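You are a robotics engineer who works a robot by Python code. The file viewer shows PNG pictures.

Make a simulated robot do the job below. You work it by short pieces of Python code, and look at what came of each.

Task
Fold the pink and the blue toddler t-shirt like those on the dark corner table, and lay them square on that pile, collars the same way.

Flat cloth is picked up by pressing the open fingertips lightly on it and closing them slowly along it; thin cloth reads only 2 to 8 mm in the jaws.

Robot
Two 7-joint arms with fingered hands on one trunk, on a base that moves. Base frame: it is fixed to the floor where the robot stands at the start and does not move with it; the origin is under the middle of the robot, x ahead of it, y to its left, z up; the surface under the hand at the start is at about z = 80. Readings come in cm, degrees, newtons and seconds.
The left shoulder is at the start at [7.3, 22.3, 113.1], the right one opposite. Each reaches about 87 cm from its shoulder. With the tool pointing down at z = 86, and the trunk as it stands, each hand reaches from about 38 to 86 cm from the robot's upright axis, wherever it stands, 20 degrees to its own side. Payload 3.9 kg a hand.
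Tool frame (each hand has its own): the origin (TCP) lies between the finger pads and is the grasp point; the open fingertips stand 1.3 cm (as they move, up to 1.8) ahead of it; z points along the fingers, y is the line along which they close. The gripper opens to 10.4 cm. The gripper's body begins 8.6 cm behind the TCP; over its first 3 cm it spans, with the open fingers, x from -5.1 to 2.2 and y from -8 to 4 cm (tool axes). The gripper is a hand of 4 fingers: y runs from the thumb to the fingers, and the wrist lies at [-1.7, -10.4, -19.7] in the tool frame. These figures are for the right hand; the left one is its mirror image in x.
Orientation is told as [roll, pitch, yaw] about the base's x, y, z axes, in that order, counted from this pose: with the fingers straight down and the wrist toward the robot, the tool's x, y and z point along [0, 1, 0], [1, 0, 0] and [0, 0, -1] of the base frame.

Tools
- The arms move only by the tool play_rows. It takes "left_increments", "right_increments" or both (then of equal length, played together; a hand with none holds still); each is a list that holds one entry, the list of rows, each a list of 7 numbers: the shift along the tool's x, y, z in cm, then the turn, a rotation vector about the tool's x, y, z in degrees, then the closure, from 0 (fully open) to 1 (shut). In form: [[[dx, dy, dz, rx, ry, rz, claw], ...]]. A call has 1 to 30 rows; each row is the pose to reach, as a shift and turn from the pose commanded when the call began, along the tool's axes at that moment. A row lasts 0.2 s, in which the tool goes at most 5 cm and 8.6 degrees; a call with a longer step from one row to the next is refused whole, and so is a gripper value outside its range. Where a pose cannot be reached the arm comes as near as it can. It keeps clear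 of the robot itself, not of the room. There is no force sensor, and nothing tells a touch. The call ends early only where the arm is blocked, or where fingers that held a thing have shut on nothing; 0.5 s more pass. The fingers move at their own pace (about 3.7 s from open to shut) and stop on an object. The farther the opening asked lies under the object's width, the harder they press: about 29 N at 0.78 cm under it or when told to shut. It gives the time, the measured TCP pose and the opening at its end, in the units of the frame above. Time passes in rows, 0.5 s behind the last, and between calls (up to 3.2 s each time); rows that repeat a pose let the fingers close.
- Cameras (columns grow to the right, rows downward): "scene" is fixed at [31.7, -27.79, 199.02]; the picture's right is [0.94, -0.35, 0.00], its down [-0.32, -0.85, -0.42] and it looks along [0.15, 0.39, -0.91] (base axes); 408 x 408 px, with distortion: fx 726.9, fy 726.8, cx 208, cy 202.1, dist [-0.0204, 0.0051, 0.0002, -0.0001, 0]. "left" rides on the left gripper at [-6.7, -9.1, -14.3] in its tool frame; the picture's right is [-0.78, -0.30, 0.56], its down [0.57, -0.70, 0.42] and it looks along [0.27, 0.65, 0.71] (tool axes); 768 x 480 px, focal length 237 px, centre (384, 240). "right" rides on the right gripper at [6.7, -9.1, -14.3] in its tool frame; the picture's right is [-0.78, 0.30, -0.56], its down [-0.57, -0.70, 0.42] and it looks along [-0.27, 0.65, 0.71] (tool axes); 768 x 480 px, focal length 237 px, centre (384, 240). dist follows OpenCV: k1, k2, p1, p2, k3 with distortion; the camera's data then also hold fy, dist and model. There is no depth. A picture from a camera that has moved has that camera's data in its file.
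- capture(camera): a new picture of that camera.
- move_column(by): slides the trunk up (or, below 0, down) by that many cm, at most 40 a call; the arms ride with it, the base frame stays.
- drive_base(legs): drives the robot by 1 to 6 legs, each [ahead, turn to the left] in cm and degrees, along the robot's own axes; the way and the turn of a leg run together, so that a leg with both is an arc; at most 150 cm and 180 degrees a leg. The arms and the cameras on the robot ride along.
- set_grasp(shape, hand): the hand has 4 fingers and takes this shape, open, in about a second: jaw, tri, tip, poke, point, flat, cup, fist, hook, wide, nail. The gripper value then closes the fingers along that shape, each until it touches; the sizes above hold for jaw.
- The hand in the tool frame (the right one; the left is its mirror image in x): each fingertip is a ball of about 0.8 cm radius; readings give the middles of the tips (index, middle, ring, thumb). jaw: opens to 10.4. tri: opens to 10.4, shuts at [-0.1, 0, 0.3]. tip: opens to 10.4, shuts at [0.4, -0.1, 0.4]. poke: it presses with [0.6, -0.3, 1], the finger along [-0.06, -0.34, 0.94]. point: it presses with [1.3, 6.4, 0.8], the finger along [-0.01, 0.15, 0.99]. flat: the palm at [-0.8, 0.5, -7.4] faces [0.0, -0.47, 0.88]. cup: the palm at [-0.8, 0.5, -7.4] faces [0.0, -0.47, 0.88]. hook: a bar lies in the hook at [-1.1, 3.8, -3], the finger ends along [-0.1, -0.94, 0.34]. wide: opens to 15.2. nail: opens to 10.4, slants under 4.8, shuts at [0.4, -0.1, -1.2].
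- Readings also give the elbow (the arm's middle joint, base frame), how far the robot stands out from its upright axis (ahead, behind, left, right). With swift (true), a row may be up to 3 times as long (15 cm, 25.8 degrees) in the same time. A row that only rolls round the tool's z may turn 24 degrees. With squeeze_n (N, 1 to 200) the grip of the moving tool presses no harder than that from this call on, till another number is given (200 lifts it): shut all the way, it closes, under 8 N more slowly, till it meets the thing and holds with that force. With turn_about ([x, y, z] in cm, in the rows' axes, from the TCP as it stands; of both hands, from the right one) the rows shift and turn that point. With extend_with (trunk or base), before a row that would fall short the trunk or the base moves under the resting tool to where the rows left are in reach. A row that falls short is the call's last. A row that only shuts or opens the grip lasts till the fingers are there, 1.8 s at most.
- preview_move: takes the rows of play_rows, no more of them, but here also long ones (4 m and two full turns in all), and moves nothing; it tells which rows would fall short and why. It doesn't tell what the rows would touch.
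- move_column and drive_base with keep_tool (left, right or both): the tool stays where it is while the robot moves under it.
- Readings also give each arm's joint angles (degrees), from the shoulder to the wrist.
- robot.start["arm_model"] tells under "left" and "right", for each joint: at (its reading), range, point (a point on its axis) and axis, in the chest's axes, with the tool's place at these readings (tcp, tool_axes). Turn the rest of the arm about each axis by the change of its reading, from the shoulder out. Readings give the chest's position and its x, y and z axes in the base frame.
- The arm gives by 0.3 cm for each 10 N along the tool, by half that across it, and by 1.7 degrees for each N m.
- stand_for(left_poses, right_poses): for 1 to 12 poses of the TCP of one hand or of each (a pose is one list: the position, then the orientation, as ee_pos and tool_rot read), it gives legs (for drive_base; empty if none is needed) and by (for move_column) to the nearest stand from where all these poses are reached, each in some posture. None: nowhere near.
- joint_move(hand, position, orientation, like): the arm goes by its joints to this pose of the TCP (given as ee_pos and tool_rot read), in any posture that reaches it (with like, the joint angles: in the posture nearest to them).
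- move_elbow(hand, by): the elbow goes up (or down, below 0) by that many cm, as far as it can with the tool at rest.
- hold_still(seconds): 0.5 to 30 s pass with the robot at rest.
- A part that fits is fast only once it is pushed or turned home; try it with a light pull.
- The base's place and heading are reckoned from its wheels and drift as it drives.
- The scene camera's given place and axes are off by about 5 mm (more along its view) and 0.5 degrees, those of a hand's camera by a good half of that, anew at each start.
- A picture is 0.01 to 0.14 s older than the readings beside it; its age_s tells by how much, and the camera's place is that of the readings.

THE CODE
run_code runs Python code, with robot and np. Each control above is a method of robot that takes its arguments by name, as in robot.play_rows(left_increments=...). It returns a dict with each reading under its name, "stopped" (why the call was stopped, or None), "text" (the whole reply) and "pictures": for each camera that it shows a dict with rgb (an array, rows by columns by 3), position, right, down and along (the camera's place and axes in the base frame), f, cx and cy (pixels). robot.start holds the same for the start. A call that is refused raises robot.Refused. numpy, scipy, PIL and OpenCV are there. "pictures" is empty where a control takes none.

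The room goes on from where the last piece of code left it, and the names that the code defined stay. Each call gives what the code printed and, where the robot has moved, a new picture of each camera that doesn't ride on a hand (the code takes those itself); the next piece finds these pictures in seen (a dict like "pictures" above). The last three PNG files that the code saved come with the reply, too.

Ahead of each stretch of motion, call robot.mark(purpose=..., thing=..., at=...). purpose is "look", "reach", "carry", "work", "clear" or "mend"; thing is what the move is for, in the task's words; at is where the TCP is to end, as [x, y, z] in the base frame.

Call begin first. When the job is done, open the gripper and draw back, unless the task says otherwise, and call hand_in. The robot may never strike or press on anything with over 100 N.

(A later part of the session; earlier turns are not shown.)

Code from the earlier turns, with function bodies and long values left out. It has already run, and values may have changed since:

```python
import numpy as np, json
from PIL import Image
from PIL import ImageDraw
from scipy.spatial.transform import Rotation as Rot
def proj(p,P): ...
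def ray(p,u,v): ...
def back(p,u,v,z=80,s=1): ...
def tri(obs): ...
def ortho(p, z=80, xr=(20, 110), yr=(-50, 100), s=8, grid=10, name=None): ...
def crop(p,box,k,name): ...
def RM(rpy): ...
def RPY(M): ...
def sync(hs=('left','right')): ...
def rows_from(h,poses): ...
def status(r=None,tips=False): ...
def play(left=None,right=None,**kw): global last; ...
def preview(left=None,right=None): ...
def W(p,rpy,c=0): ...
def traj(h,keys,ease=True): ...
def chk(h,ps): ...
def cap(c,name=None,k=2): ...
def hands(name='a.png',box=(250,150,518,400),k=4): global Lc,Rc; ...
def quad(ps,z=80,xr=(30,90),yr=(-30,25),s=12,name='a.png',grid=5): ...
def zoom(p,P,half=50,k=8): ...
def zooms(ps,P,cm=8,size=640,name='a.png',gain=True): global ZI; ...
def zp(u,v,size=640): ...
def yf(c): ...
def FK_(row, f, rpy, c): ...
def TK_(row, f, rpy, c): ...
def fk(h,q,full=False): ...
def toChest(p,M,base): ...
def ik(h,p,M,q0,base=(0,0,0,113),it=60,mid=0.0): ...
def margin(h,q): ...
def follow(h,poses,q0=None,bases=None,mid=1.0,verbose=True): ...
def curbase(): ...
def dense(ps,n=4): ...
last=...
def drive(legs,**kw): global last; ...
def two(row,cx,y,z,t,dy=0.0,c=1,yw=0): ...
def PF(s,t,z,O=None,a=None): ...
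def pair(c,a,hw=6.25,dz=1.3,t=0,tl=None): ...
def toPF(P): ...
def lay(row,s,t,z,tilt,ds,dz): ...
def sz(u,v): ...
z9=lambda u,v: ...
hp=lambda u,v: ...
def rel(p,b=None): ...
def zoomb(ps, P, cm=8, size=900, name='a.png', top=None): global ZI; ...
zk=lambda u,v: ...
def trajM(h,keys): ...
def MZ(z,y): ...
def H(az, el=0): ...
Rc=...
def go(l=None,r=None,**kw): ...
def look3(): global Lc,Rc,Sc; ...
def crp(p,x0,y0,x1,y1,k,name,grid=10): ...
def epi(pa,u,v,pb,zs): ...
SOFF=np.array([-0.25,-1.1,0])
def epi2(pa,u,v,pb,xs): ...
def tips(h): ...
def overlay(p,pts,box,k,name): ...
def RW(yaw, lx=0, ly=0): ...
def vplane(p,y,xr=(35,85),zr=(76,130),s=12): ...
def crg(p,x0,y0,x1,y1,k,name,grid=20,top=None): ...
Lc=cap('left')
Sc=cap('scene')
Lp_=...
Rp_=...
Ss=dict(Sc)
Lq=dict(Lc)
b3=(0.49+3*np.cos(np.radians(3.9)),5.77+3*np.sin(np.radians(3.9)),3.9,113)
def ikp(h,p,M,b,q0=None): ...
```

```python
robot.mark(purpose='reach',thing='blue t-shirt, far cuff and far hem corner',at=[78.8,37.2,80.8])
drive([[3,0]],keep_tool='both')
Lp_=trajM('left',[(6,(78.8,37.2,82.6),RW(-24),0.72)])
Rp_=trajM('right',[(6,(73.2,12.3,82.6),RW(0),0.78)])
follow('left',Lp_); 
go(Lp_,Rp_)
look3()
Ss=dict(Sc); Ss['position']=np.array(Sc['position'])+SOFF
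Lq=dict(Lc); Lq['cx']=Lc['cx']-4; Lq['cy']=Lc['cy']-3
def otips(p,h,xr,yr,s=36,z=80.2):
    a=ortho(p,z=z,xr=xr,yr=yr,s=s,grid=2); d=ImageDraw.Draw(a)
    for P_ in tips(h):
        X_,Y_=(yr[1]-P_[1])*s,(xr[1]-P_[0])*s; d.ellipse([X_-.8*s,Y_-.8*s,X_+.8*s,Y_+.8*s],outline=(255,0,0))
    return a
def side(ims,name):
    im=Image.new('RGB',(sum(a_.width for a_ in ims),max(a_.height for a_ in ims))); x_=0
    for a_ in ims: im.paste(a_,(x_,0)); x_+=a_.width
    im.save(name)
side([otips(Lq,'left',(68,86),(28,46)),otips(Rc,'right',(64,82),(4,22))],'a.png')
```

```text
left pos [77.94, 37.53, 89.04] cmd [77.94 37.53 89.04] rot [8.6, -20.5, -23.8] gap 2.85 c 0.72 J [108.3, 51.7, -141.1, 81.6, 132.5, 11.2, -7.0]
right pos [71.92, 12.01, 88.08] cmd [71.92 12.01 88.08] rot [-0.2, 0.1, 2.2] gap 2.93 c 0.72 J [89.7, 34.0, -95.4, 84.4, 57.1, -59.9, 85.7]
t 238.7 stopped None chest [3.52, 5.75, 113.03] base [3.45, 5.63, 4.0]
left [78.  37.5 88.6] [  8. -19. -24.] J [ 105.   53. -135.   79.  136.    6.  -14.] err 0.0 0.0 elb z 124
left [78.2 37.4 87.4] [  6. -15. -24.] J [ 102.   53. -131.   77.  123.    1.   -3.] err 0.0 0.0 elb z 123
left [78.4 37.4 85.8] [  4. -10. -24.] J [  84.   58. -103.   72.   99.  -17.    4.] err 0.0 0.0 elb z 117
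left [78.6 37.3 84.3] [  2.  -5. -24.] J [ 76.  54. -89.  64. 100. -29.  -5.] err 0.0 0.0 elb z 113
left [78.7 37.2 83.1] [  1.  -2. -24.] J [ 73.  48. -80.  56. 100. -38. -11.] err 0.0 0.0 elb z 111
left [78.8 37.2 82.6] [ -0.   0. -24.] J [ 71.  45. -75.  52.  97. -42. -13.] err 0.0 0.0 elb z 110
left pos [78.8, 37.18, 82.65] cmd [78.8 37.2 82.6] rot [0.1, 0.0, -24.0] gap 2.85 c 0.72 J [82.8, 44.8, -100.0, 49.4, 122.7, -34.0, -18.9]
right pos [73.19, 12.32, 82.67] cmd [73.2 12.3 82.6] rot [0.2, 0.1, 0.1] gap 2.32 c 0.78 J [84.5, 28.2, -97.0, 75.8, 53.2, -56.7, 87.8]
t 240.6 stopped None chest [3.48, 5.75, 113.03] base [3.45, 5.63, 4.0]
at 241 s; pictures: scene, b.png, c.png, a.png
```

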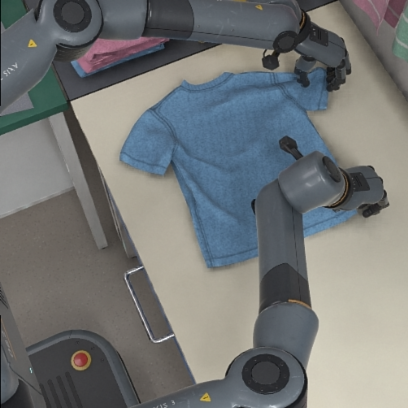

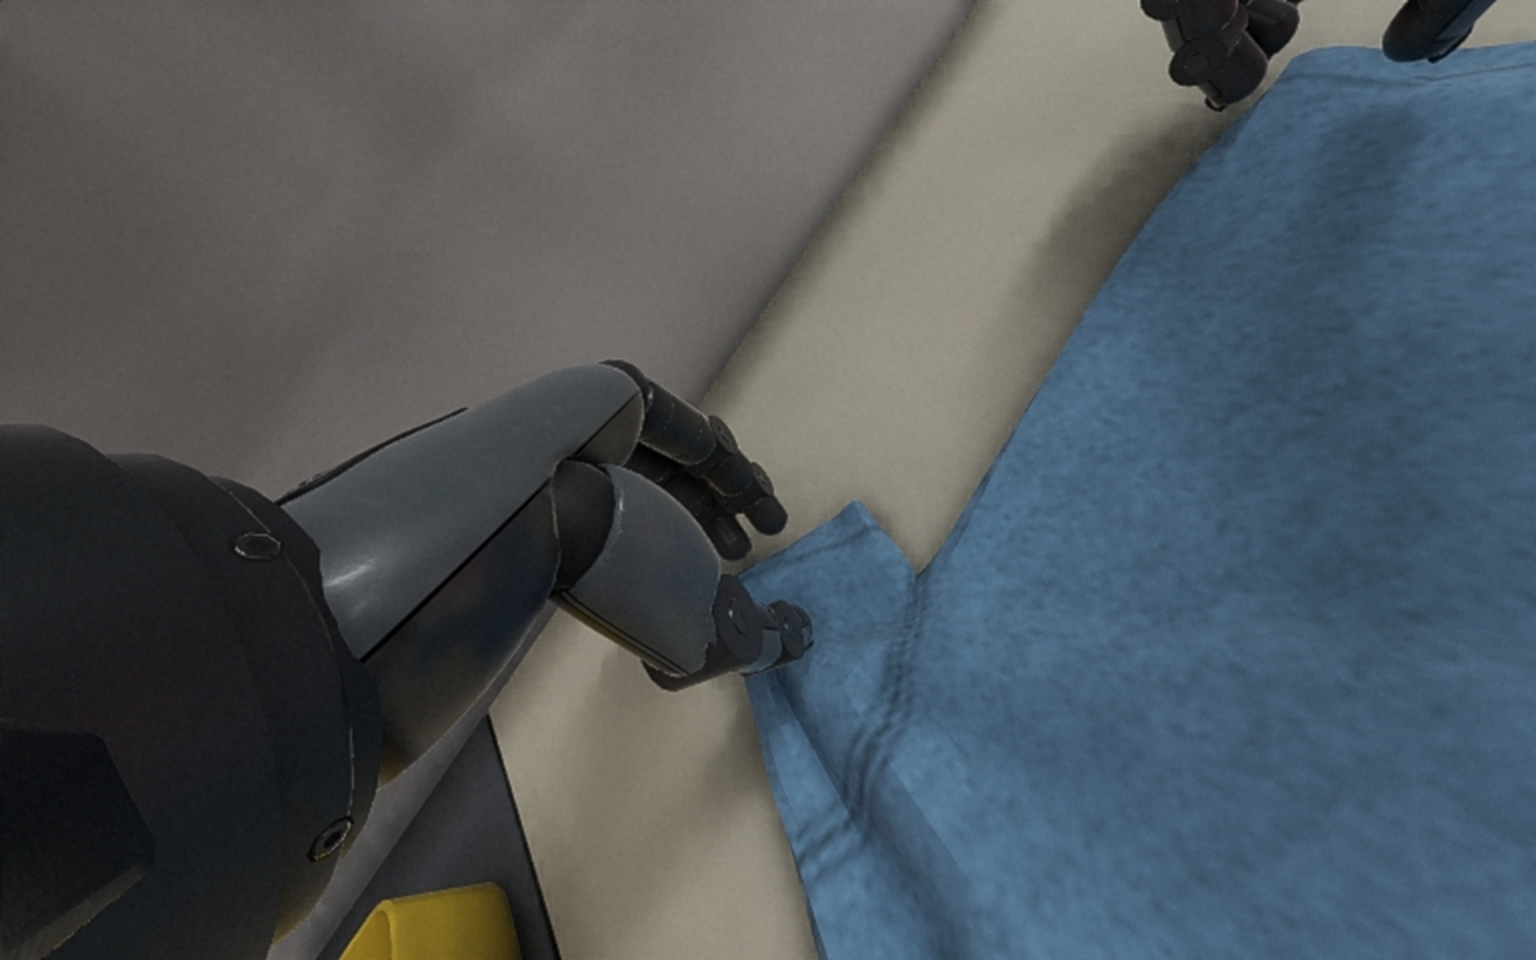

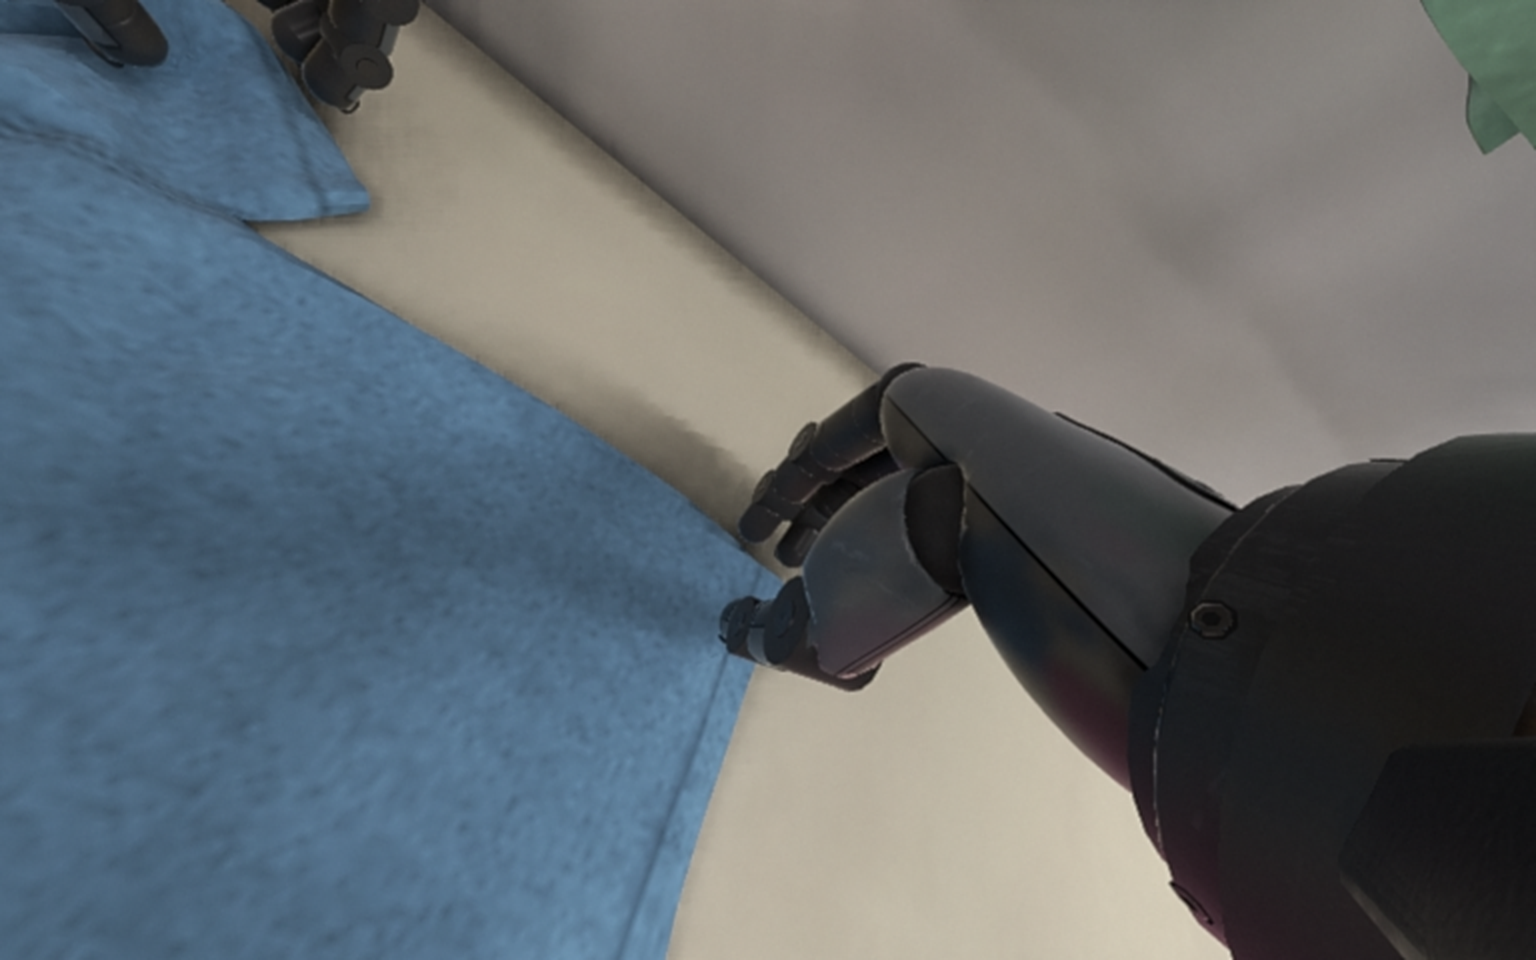

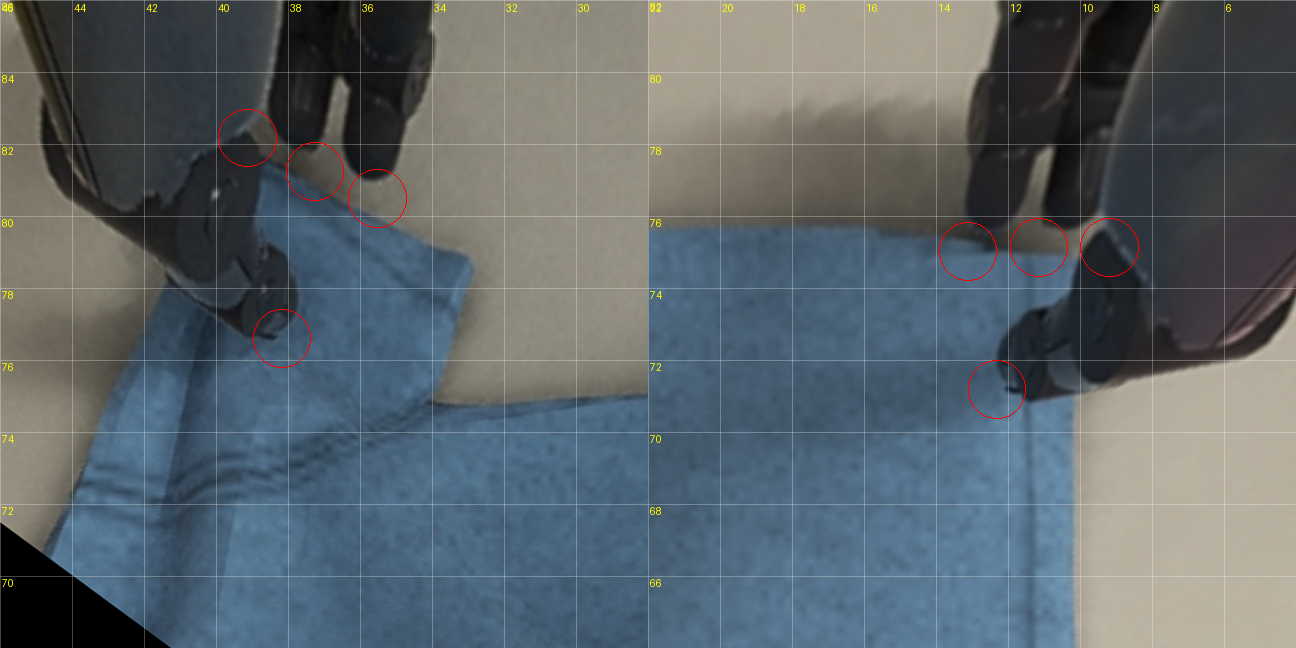

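```python
Lp_=trajM('left',[(3,(78.7,37.25,80.75),RW(-24),0.72),(4,(78.7,37.25,80.72),RW(-24),0.73),(12,(77.9,37.6,80.75),RW(-24),1.0),(14,(77.9,37.6,80.8),RW(-24),1.0),(17,(77.7,37.6,83.6),RW(-22,4),1.0)])
Rp_=trajM('right',[(3,(73.3,12.4,80.75),RW(0),0.78),(4,(73.3,12.4,80.72),RW(0),0.785),(12,(72.55,12.4,80.75),RW(0),1.0),(14,(72.55,12.4,80.8),RW(0),1.0),(17,(72.5,12.4,82.4),RW(0,4),1.0)])
go(Lp_,Rp_)
look3()
Ss=dict(Sc); Ss['position']=np.array(Sc['position'])+SOFF
quad([Ss],z=80.3,xr=(33,88),yr=(3,52),s=18,name='a.png')
print(last['left_fingertips'],last['right_fingertips'])
```

```text
left pos [77.64, 37.62, 83.67] cmd [77.7 37.6 83.6] rot [1.6, -3.6, -22.3] gap 0.4 c 1.0 J [88.3, 51.9, -110.0, 63.9, 120.2, -22.8, -9.3]
right pos [72.53, 12.39, 82.39] cmd [72.5 12.4 82.4] rot [0.0, -4.0, 0.1] gap 0.3 c 1.0 J [84.7, 29.5, -99.5, 79.9, 46.3, -56.9, 94.8]
t 245.8 stopped None chest [3.48, 5.74, 112.96] base [3.45, 5.63, 4.0]
[[-0.82, 1.03, 0.41], [1.13, 1.06, 0.33], [2.99, 0.42, 0.01], [0.05, -0.13, -0.03]] [[0.77, 0.85, 0.37], [-1.13, 0.96, 0.43], [-2.96, 0.35, 0.0], [-0.01, -0.33, -0.05]]
at 246 s; pictures: scene, b.png, c.png, a.png
```

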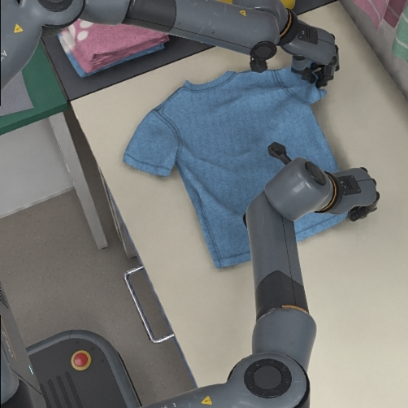

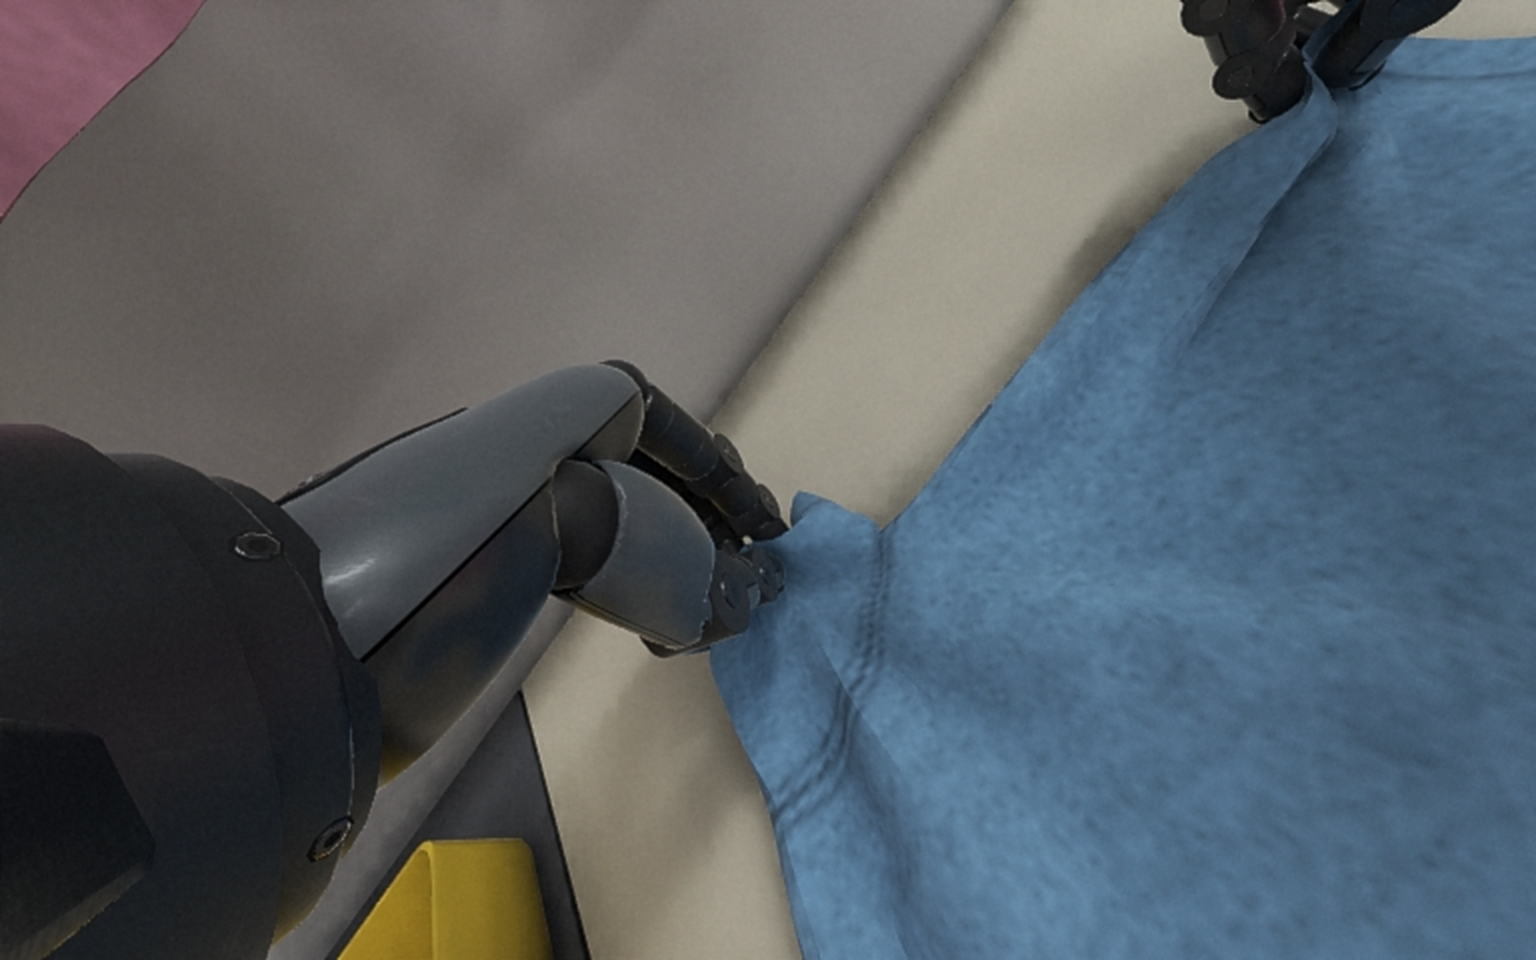

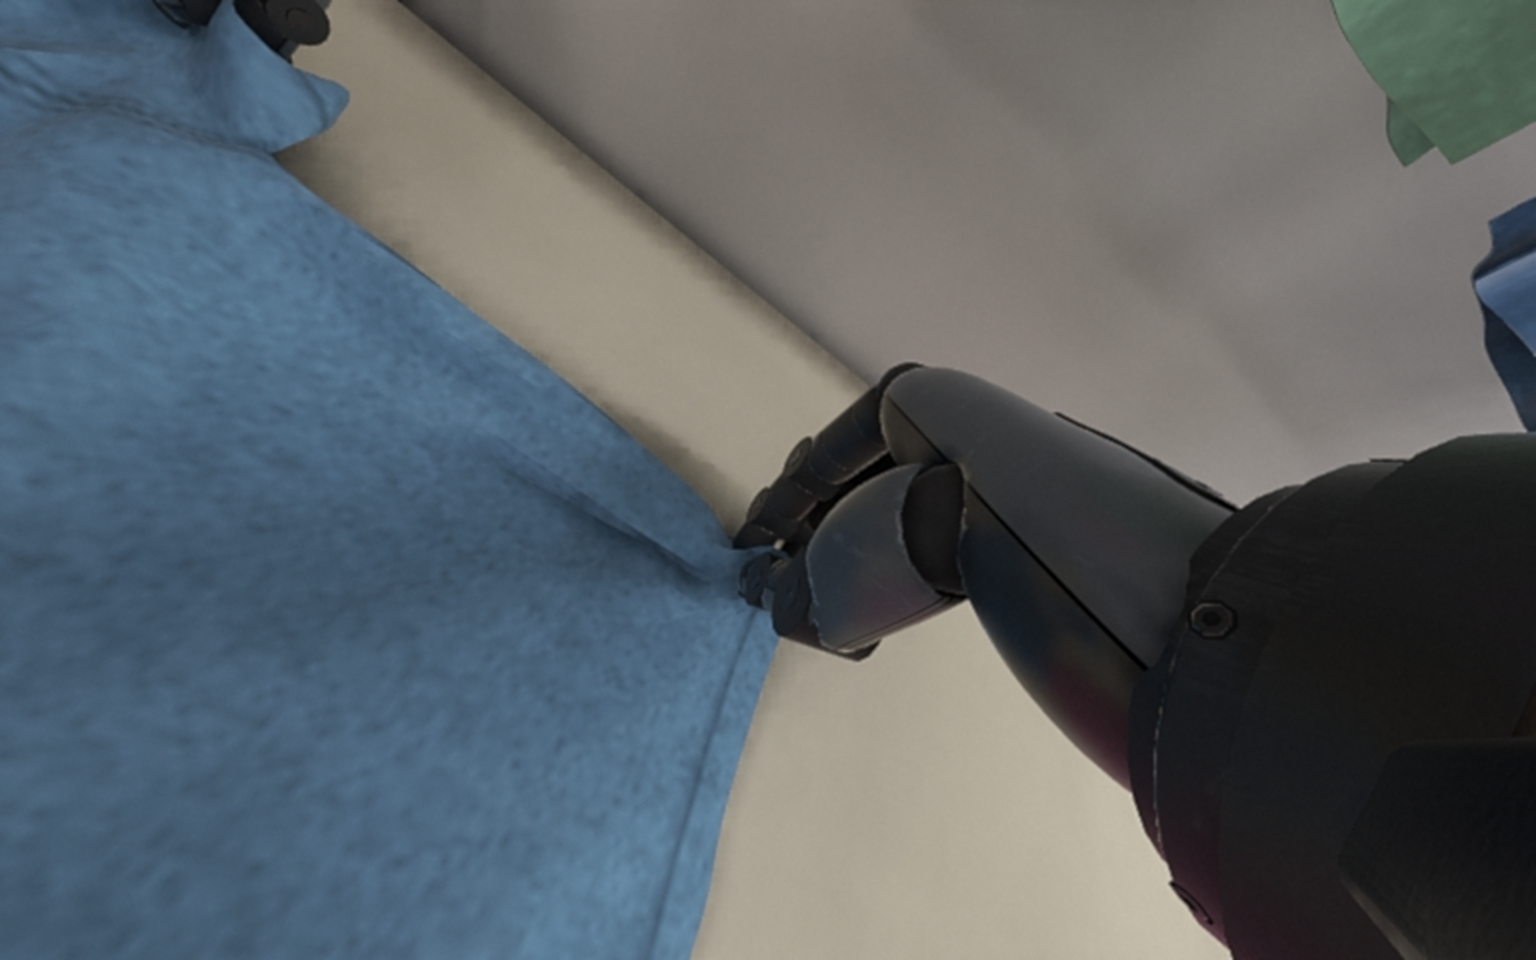

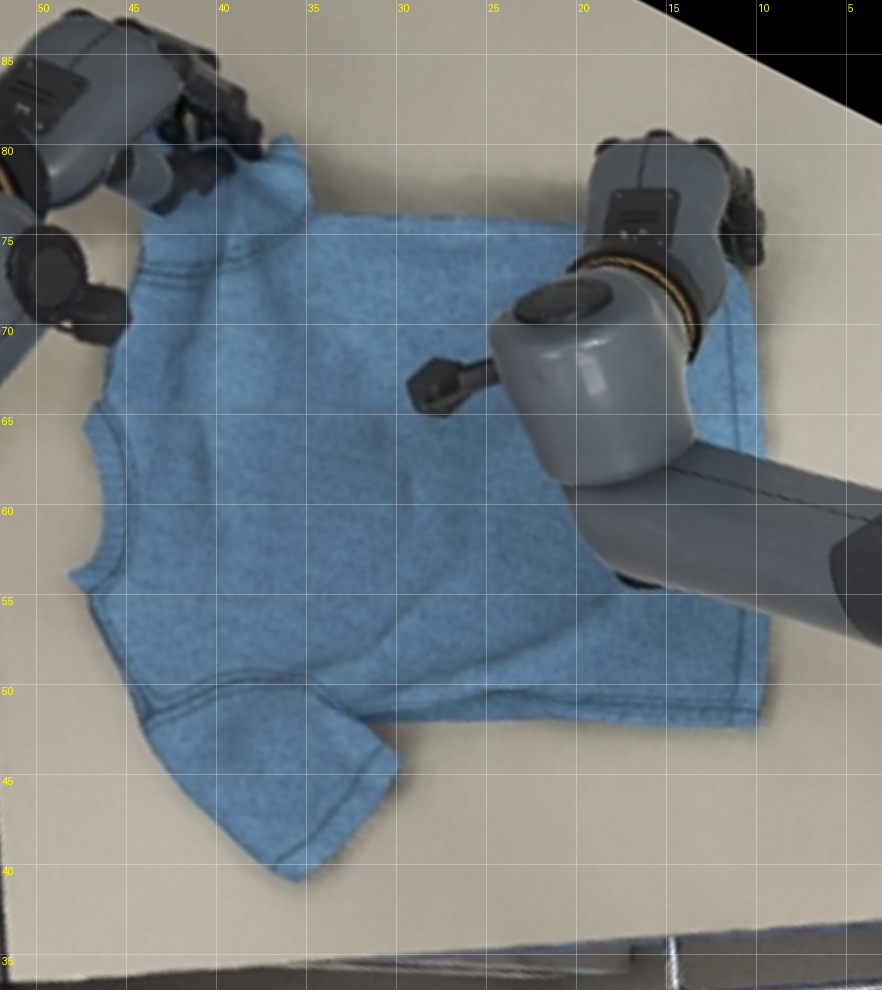

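```python
Lp_=trajM('left',[(4,(73.8,37.5,88.0),RW(-8,7),1),(8,(68.2,37.3,89.2),RW(8,14),1),(12,(63.4,37.1,86.4),RW(19,23),1),(16,(61.4,37.0,83.0),RW(24,28),1)])
Rp_=trajM('right',[(4,(71.7,12.4,84.0),RW(0,10),1),(8,(69.7,12.35,84.4),RW(1,17),1),(12,(68.0,12.3,83.5),RW(2,24),1),(16,(67.2,12.3,82.5),RW(2,28),1)])
print(chk('left',Lp_),chk('right',Rp_)); follow('left',Lp_[1::2]); print(preview(Lp_,Rp_))
```

```text
(np.float64(1.95), np.float64(4.68)) (np.float64(0.6), np.float64(1.96))
left [76.3 37.6 85.6] [  1.  -5. -17.] J [  87.   59. -107.   77.   93.  -21.   19.] err 0.0 0.0 elb z 118
left [73.8 37.5 88. ] [ 1. -7. -8.] J [  84.   69. -102.   90.   62.  -26.   51.] err 0.0 0.0 elb z 118
left [71.1 37.4 88.8] [ -0. -11.   0.] J [ 75.  75. -93. 100.  42. -33.  71.] err 0.0 0.0 elb z 116
left [68.2 37.3 89.2] [ -2. -14.   8.] J [ 66.  79. -85. 109.  29. -42.  86.] err 0.0 0.0 elb z 115
left [65.5 37.2 88.2] [ -5. -18.  15.] J [ 56.  81. -79. 115.  14. -47. 100.] err 0.0 0.0 elb z 113
left [63.4 37.1 86.4] [ -8. -22.  21.] J [ 46.  81. -74. 118.   3. -52. 109.] err 0.0 0.0 elb z 111
left [62.  37.  84.3] [-11. -24.  25.] J [ 36.  78. -69. 117.  -7. -55. 115.] err 0.0 0.0 elb z 108
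left [61.4 37.  83. ] [-12. -25.  27.] J [ 29.  75. -64. 116. -12. -56. 116.] err 0.0 0.0 elb z 106
every row is in reach
left fingertips at the last pose, as now bent (base frame): [[62.7, 36.7, 83.3], [61.9, 38.4, 83.0], [60.6, 39.9, 82.7], [61.2, 37.1, 83.1]]
right fingertips at the last pose, as now bent (base frame): [[68.1, 13.1, 82.6], [68.3, 11.2, 82.6], [67.5, 9.3, 82.7], [66.9, 12.3, 82.4]]
at 246 s; pictures: scene
```

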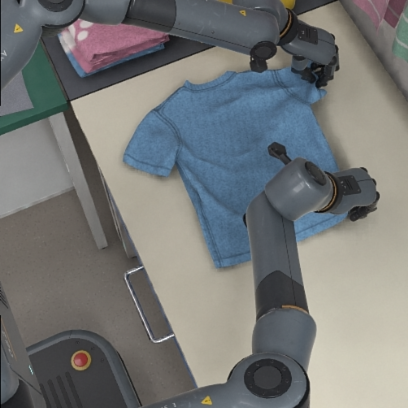

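```python
robot.mark(purpose='work',thing='blue t-shirt, fold the far side in',at=[61.4,37,83])
go(Lp_,Rp_)
look3()
Ss=dict(Sc); Ss['position']=np.array(Sc['position'])+SOFF
Lq=dict(Lc); Lq['cx']=Lc['cx']-4; Lq['cy']=Lc['cy']-3
quad([Ss,Rc],z=80.8,xr=(35,80),yr=(3,52),s=15,name='a.png')
```

```text
left pos [61.37, 37.06, 83.01] cmd [61.4 37.  83. ] rot [-11.8, -25.4, 26.6] gap 0.4 c 1.0 J [-0.5, 30.3, -19.2, 113.5, -16.5, -53.8, 63.3]
right pos [67.23, 12.29, 82.51] cmd [67.2 12.3 82.5] rot [-1.1, -27.7, 2.4] gap 0.3 c 1.0 J [79.8, 33.6, -107.1, 96.8, 8.3, -72.2, 120.5]
t 251.3 stopped None chest [3.5, 5.77, 113.03] base [3.45, 5.63, 4.0]
at 253 s; pictures: scene, b.png, c.png, a.png
```

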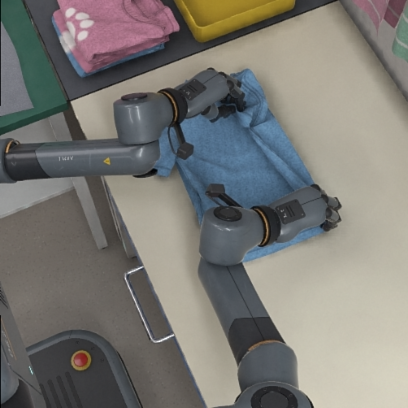

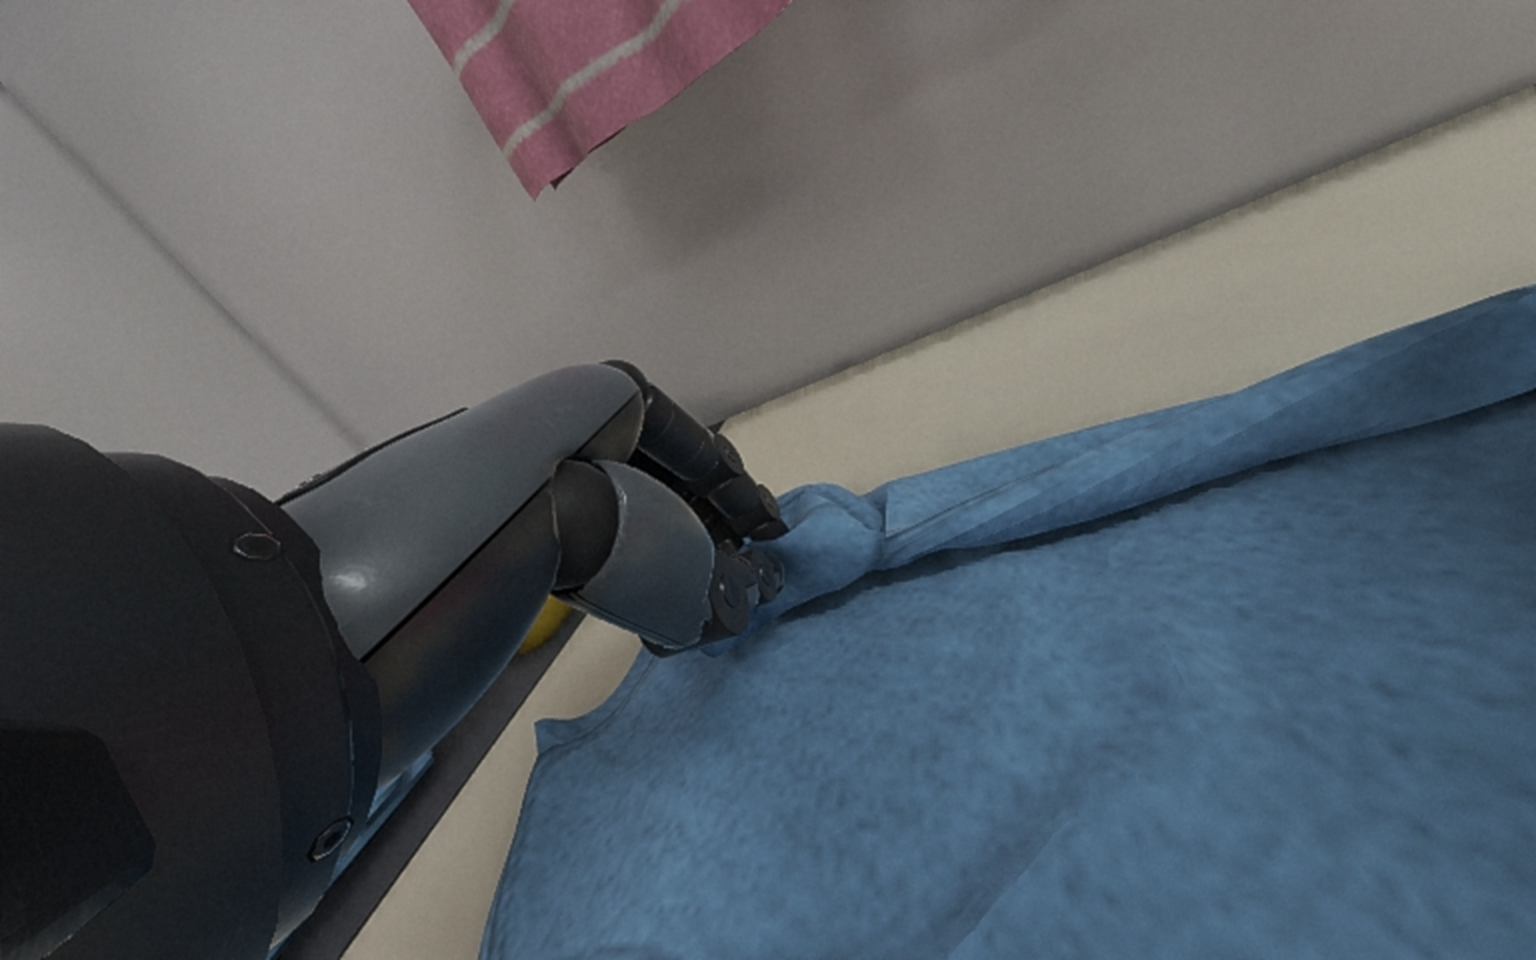

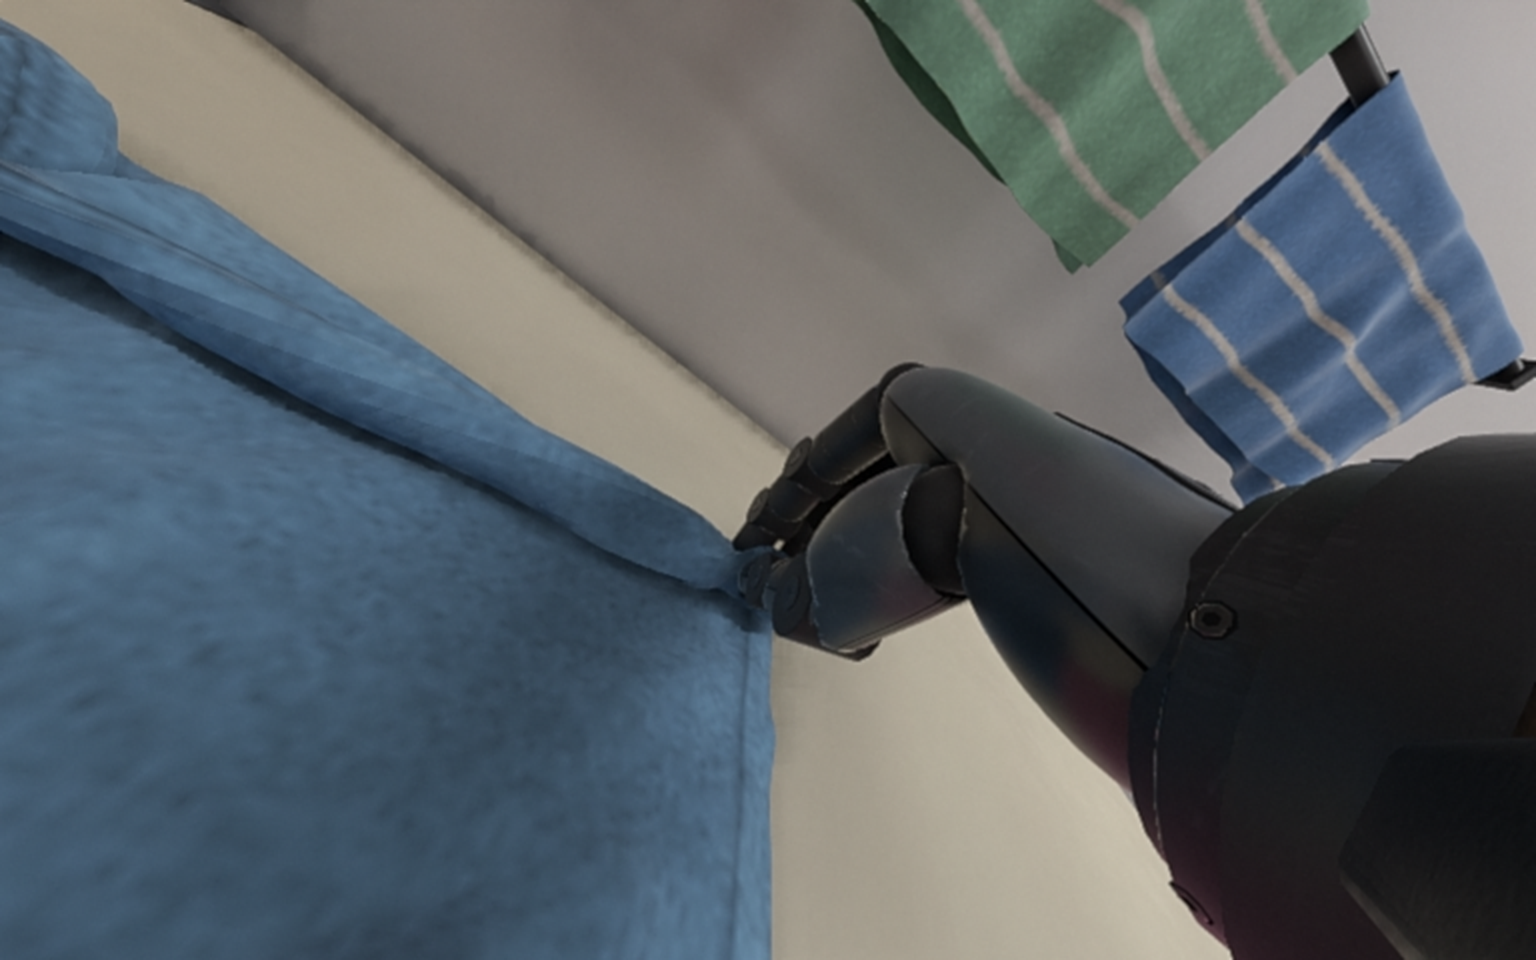

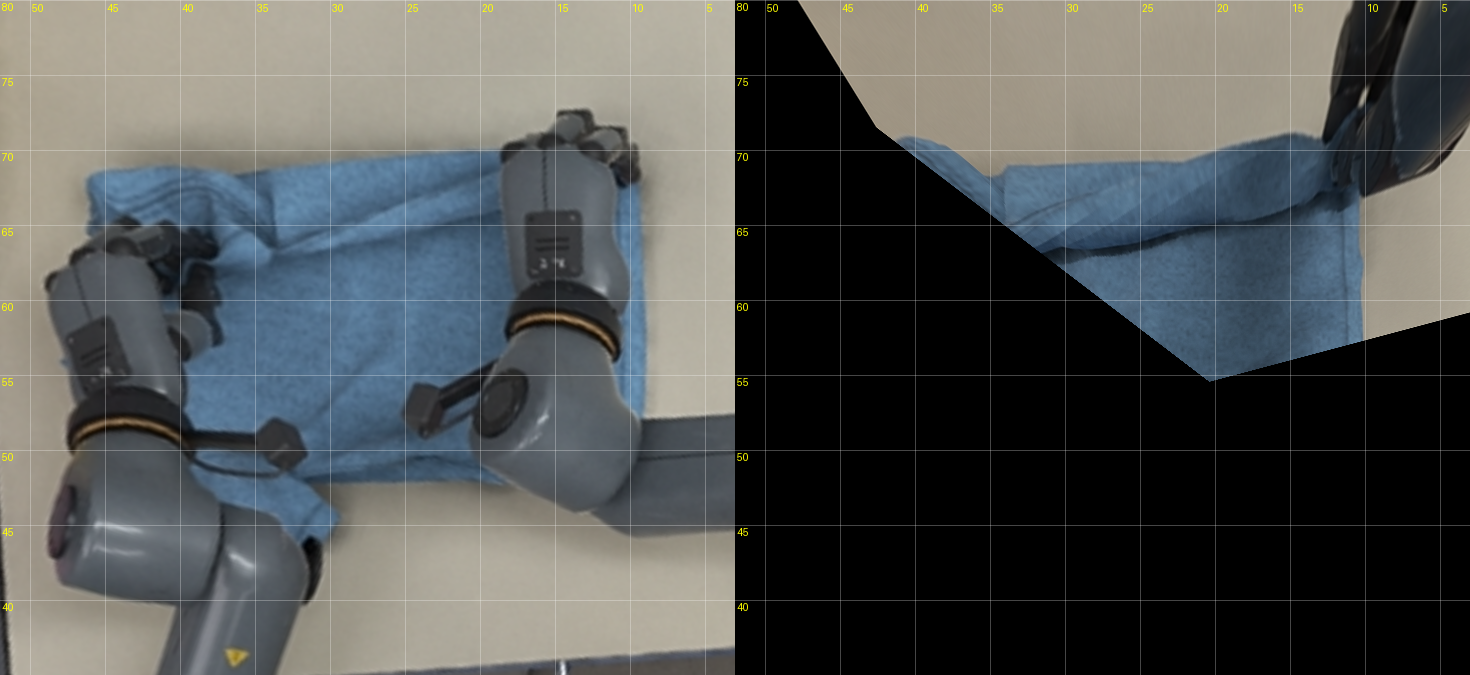

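```python
def FKm(row,f,M,c):   # key by the middle of index/middle tips
    return (row,np.array(f,float)-M@np.array([0,yf(c),0.38]),M,c)
def TKm(row,f,M,c):
    return (row,np.array(f,float)-M@np.array([0,-yf(c),0.3]),M,c)
Lp_=trajM('left',[(2,(61.2,36.9,82.9),RW(24,22),0.86),FKm(5,(62.6,37.6,82.4),RW(24,6),0.72),FKm(8,(60.0,36.5,81.95),RW(24,-10),0.72),FKm(11,(56.5,35.2,81.9),RW(27,-12),0.72),(14,(50,34.6,85),RW(36,-6),0.72),(19,(43,34.6,83),RW(45,0),0.72)])
Rp_=trajM('right',[(2,(66.7,12.3,82.5),RW(2,22),0.88),FKm(5,(68.0,12.4,82.4),RW(2,6),0.78),FKm(8,(65.8,12.4,81.95),RW(2,-10),0.78),FKm(11,(62.5,12.4,81.9),RW(2,-12),0.78),(14,(56,12.3,85),RW(1,-6),0.78),(19,(49.3,12.2,83),RW(0,0),0.78)])
print(chk('left',Lp_),chk('right',Rp_)); follow('left',Lp_[2::3]); print(preview(Lp_,Rp_))
print([round(float(min((p_+M_@np.array([0,-yf(c_),0.3]))[2],(p_+M_@np.array([0,yf(c_),0.38]))[2])),1) for p_,M_,c_ in Rp_])
```

```text
(np.float64(1.95), np.float64(6.08)) (np.float64(1.98), np.float64(6.26))
left [61.  36.8 82.8] [ -7. -16.  25.] J [  5.  33. -20. 114.  -5. -67.  57.] err 0.0 0.0 elb z 89
left [59.9 36.4 82.6] [ 0.  0. 24.] J [ 16.  37. -22. 112.  12. -86.  53.] err 0.0 0.0 elb z 91
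left [57.  35.  82.7] [ 5. 10. 26.] J [ 22.  44. -29. 113.  25. -96.  60.] err 0.0 0.0 elb z 94
left [53.1 34.3 83.3] [ 5.  9. 30.] J [ 23.  56. -36. 124.  31. -96.  75.] err 0.0 0.0 elb z 98
left [48.3 34.6 84.8] [ 3.  4. 38.] J [ 19.  68. -40. 137.  29. -97.  94.] err 0.0 0.0 elb z 102
left [43.5 34.6 83.2] [ 0.  0. 44.] J [ -10.   11.  -20.  135.  -25. -102.   51.] err 0.0 0.0 elb z 84
every row is in reach
left fingertips at the last pose, as now bent (base frame): [[44.2, 34.7, 82.6], [42.9, 36.1, 82.7], [41.1, 37.0, 83.0], [42.8, 34.6, 83.1]]
right fingertips at the last pose, as now bent (base frame): [[50.2, 13.0, 82.6], [50.3, 11.1, 82.6], [49.6, 9.2, 83.0], [49.0, 12.2, 83.0]]
[81.7, 81.7, 81.7, 81.9, 82.1, 82.2, 82.0, 82.0, 81.9, 81.9, 81.9, 82.6, 83.7, 84.4, 84.3, 83.8, 83.3, 82.8, 82.6]
at 256 s; pictures: scene
```

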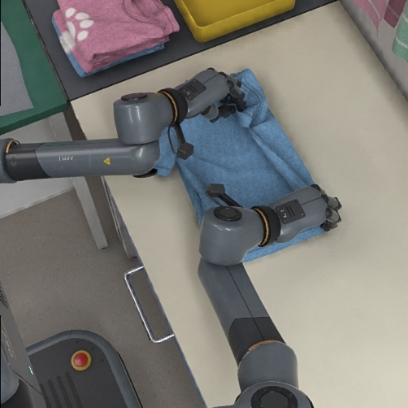

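```python
print(last['left_elbow'],last['right_elbow'])
def elb(h,q,b=None):
    b=b or curbase(); out=fk(h,np.array(q,float),full=True); return out
o_=elb('left',last['left_joint angles']); print([np.shape(x_) for x_ in o_]); 
def elbw(h,q,b=None):
    b=b or curbase(); o_=fk(h,np.array(q,float),full=True)
    for x_ in o_:
        if np.shape(x_)==(7,3) and np.abs(np.array(x_)).max()>2:
            return np.round(Rot.from_euler('z',b[2],degrees=True).apply(np.array(x_)[3])+[b[0],b[1],b[3]],1)
for q_ in (last['left_joint angles'],[16,37,-22,112,12,-86,53],[23,56,-36,124,31,-96,75],[19,68,-40,137,29,-97,94],[-10,11,-20,135,-25,-102,51]): print(elbw('left',q_))
```

```text
[10.5, 42.39, 87.6] [42.3, -20.32, 110.61]
[(3,), (3, 3), (7, 3), (7, 3)]
[10.5 42.4 87.6]
[18.6 45.2 91.1]
[19.6 51.4 98.3]
[ 16.3  54.6 102.3]
[ 6.  32.8 84.4]
at 256 s; pictures: none, as the robot has not moved
```

```python
robot.mark(purpose='reach',thing='blue t-shirt, near cuff and near hem corner',at=[43,34.6,80.8])
go(Lp_,Rp_)
look3(); print(last['left_elbow'])
Ss=dict(Sc); Ss['position']=np.array(Sc['position'])+SOFF
Lq=dict(Lc); Lq['cx']=Lc['cx']-4; Lq['cy']=Lc['cy']-3
quad([Ss,Lq,Rc],z=80.8,xr=(35,76),yr=(3,52),s=15,name='b.png')
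side([otips(Lq,'left',(34,54),(24,44)),otips(Rc,'right',(41,61),(3,23))],'a.png')
```

```text
left pos [42.97, 34.61, 83.0] cmd [43.  34.6 83. ] rot [0.0, -0.3, 45.1] gap 2.81 c 0.72 J [-7.8, 32.6, -26.2, 138.8, -11.0, -104.8, 70.9]
right pos [49.31, 12.15, 83.0] cmd [49.3 12.2 83. ] rot [-0.1, 0.2, 0.2] gap 2.15 c 0.78 J [85.6, 39.9, -102.2, 125.7, 39.0, -80.7, 120.3]
t 260.6 stopped None chest [3.47, 5.74, 113.2] base [3.45, 5.63, 4.0]
[6.42, 42.9, 88.09]
at 261 s; pictures: scene, c.png, b.png, a.png
```

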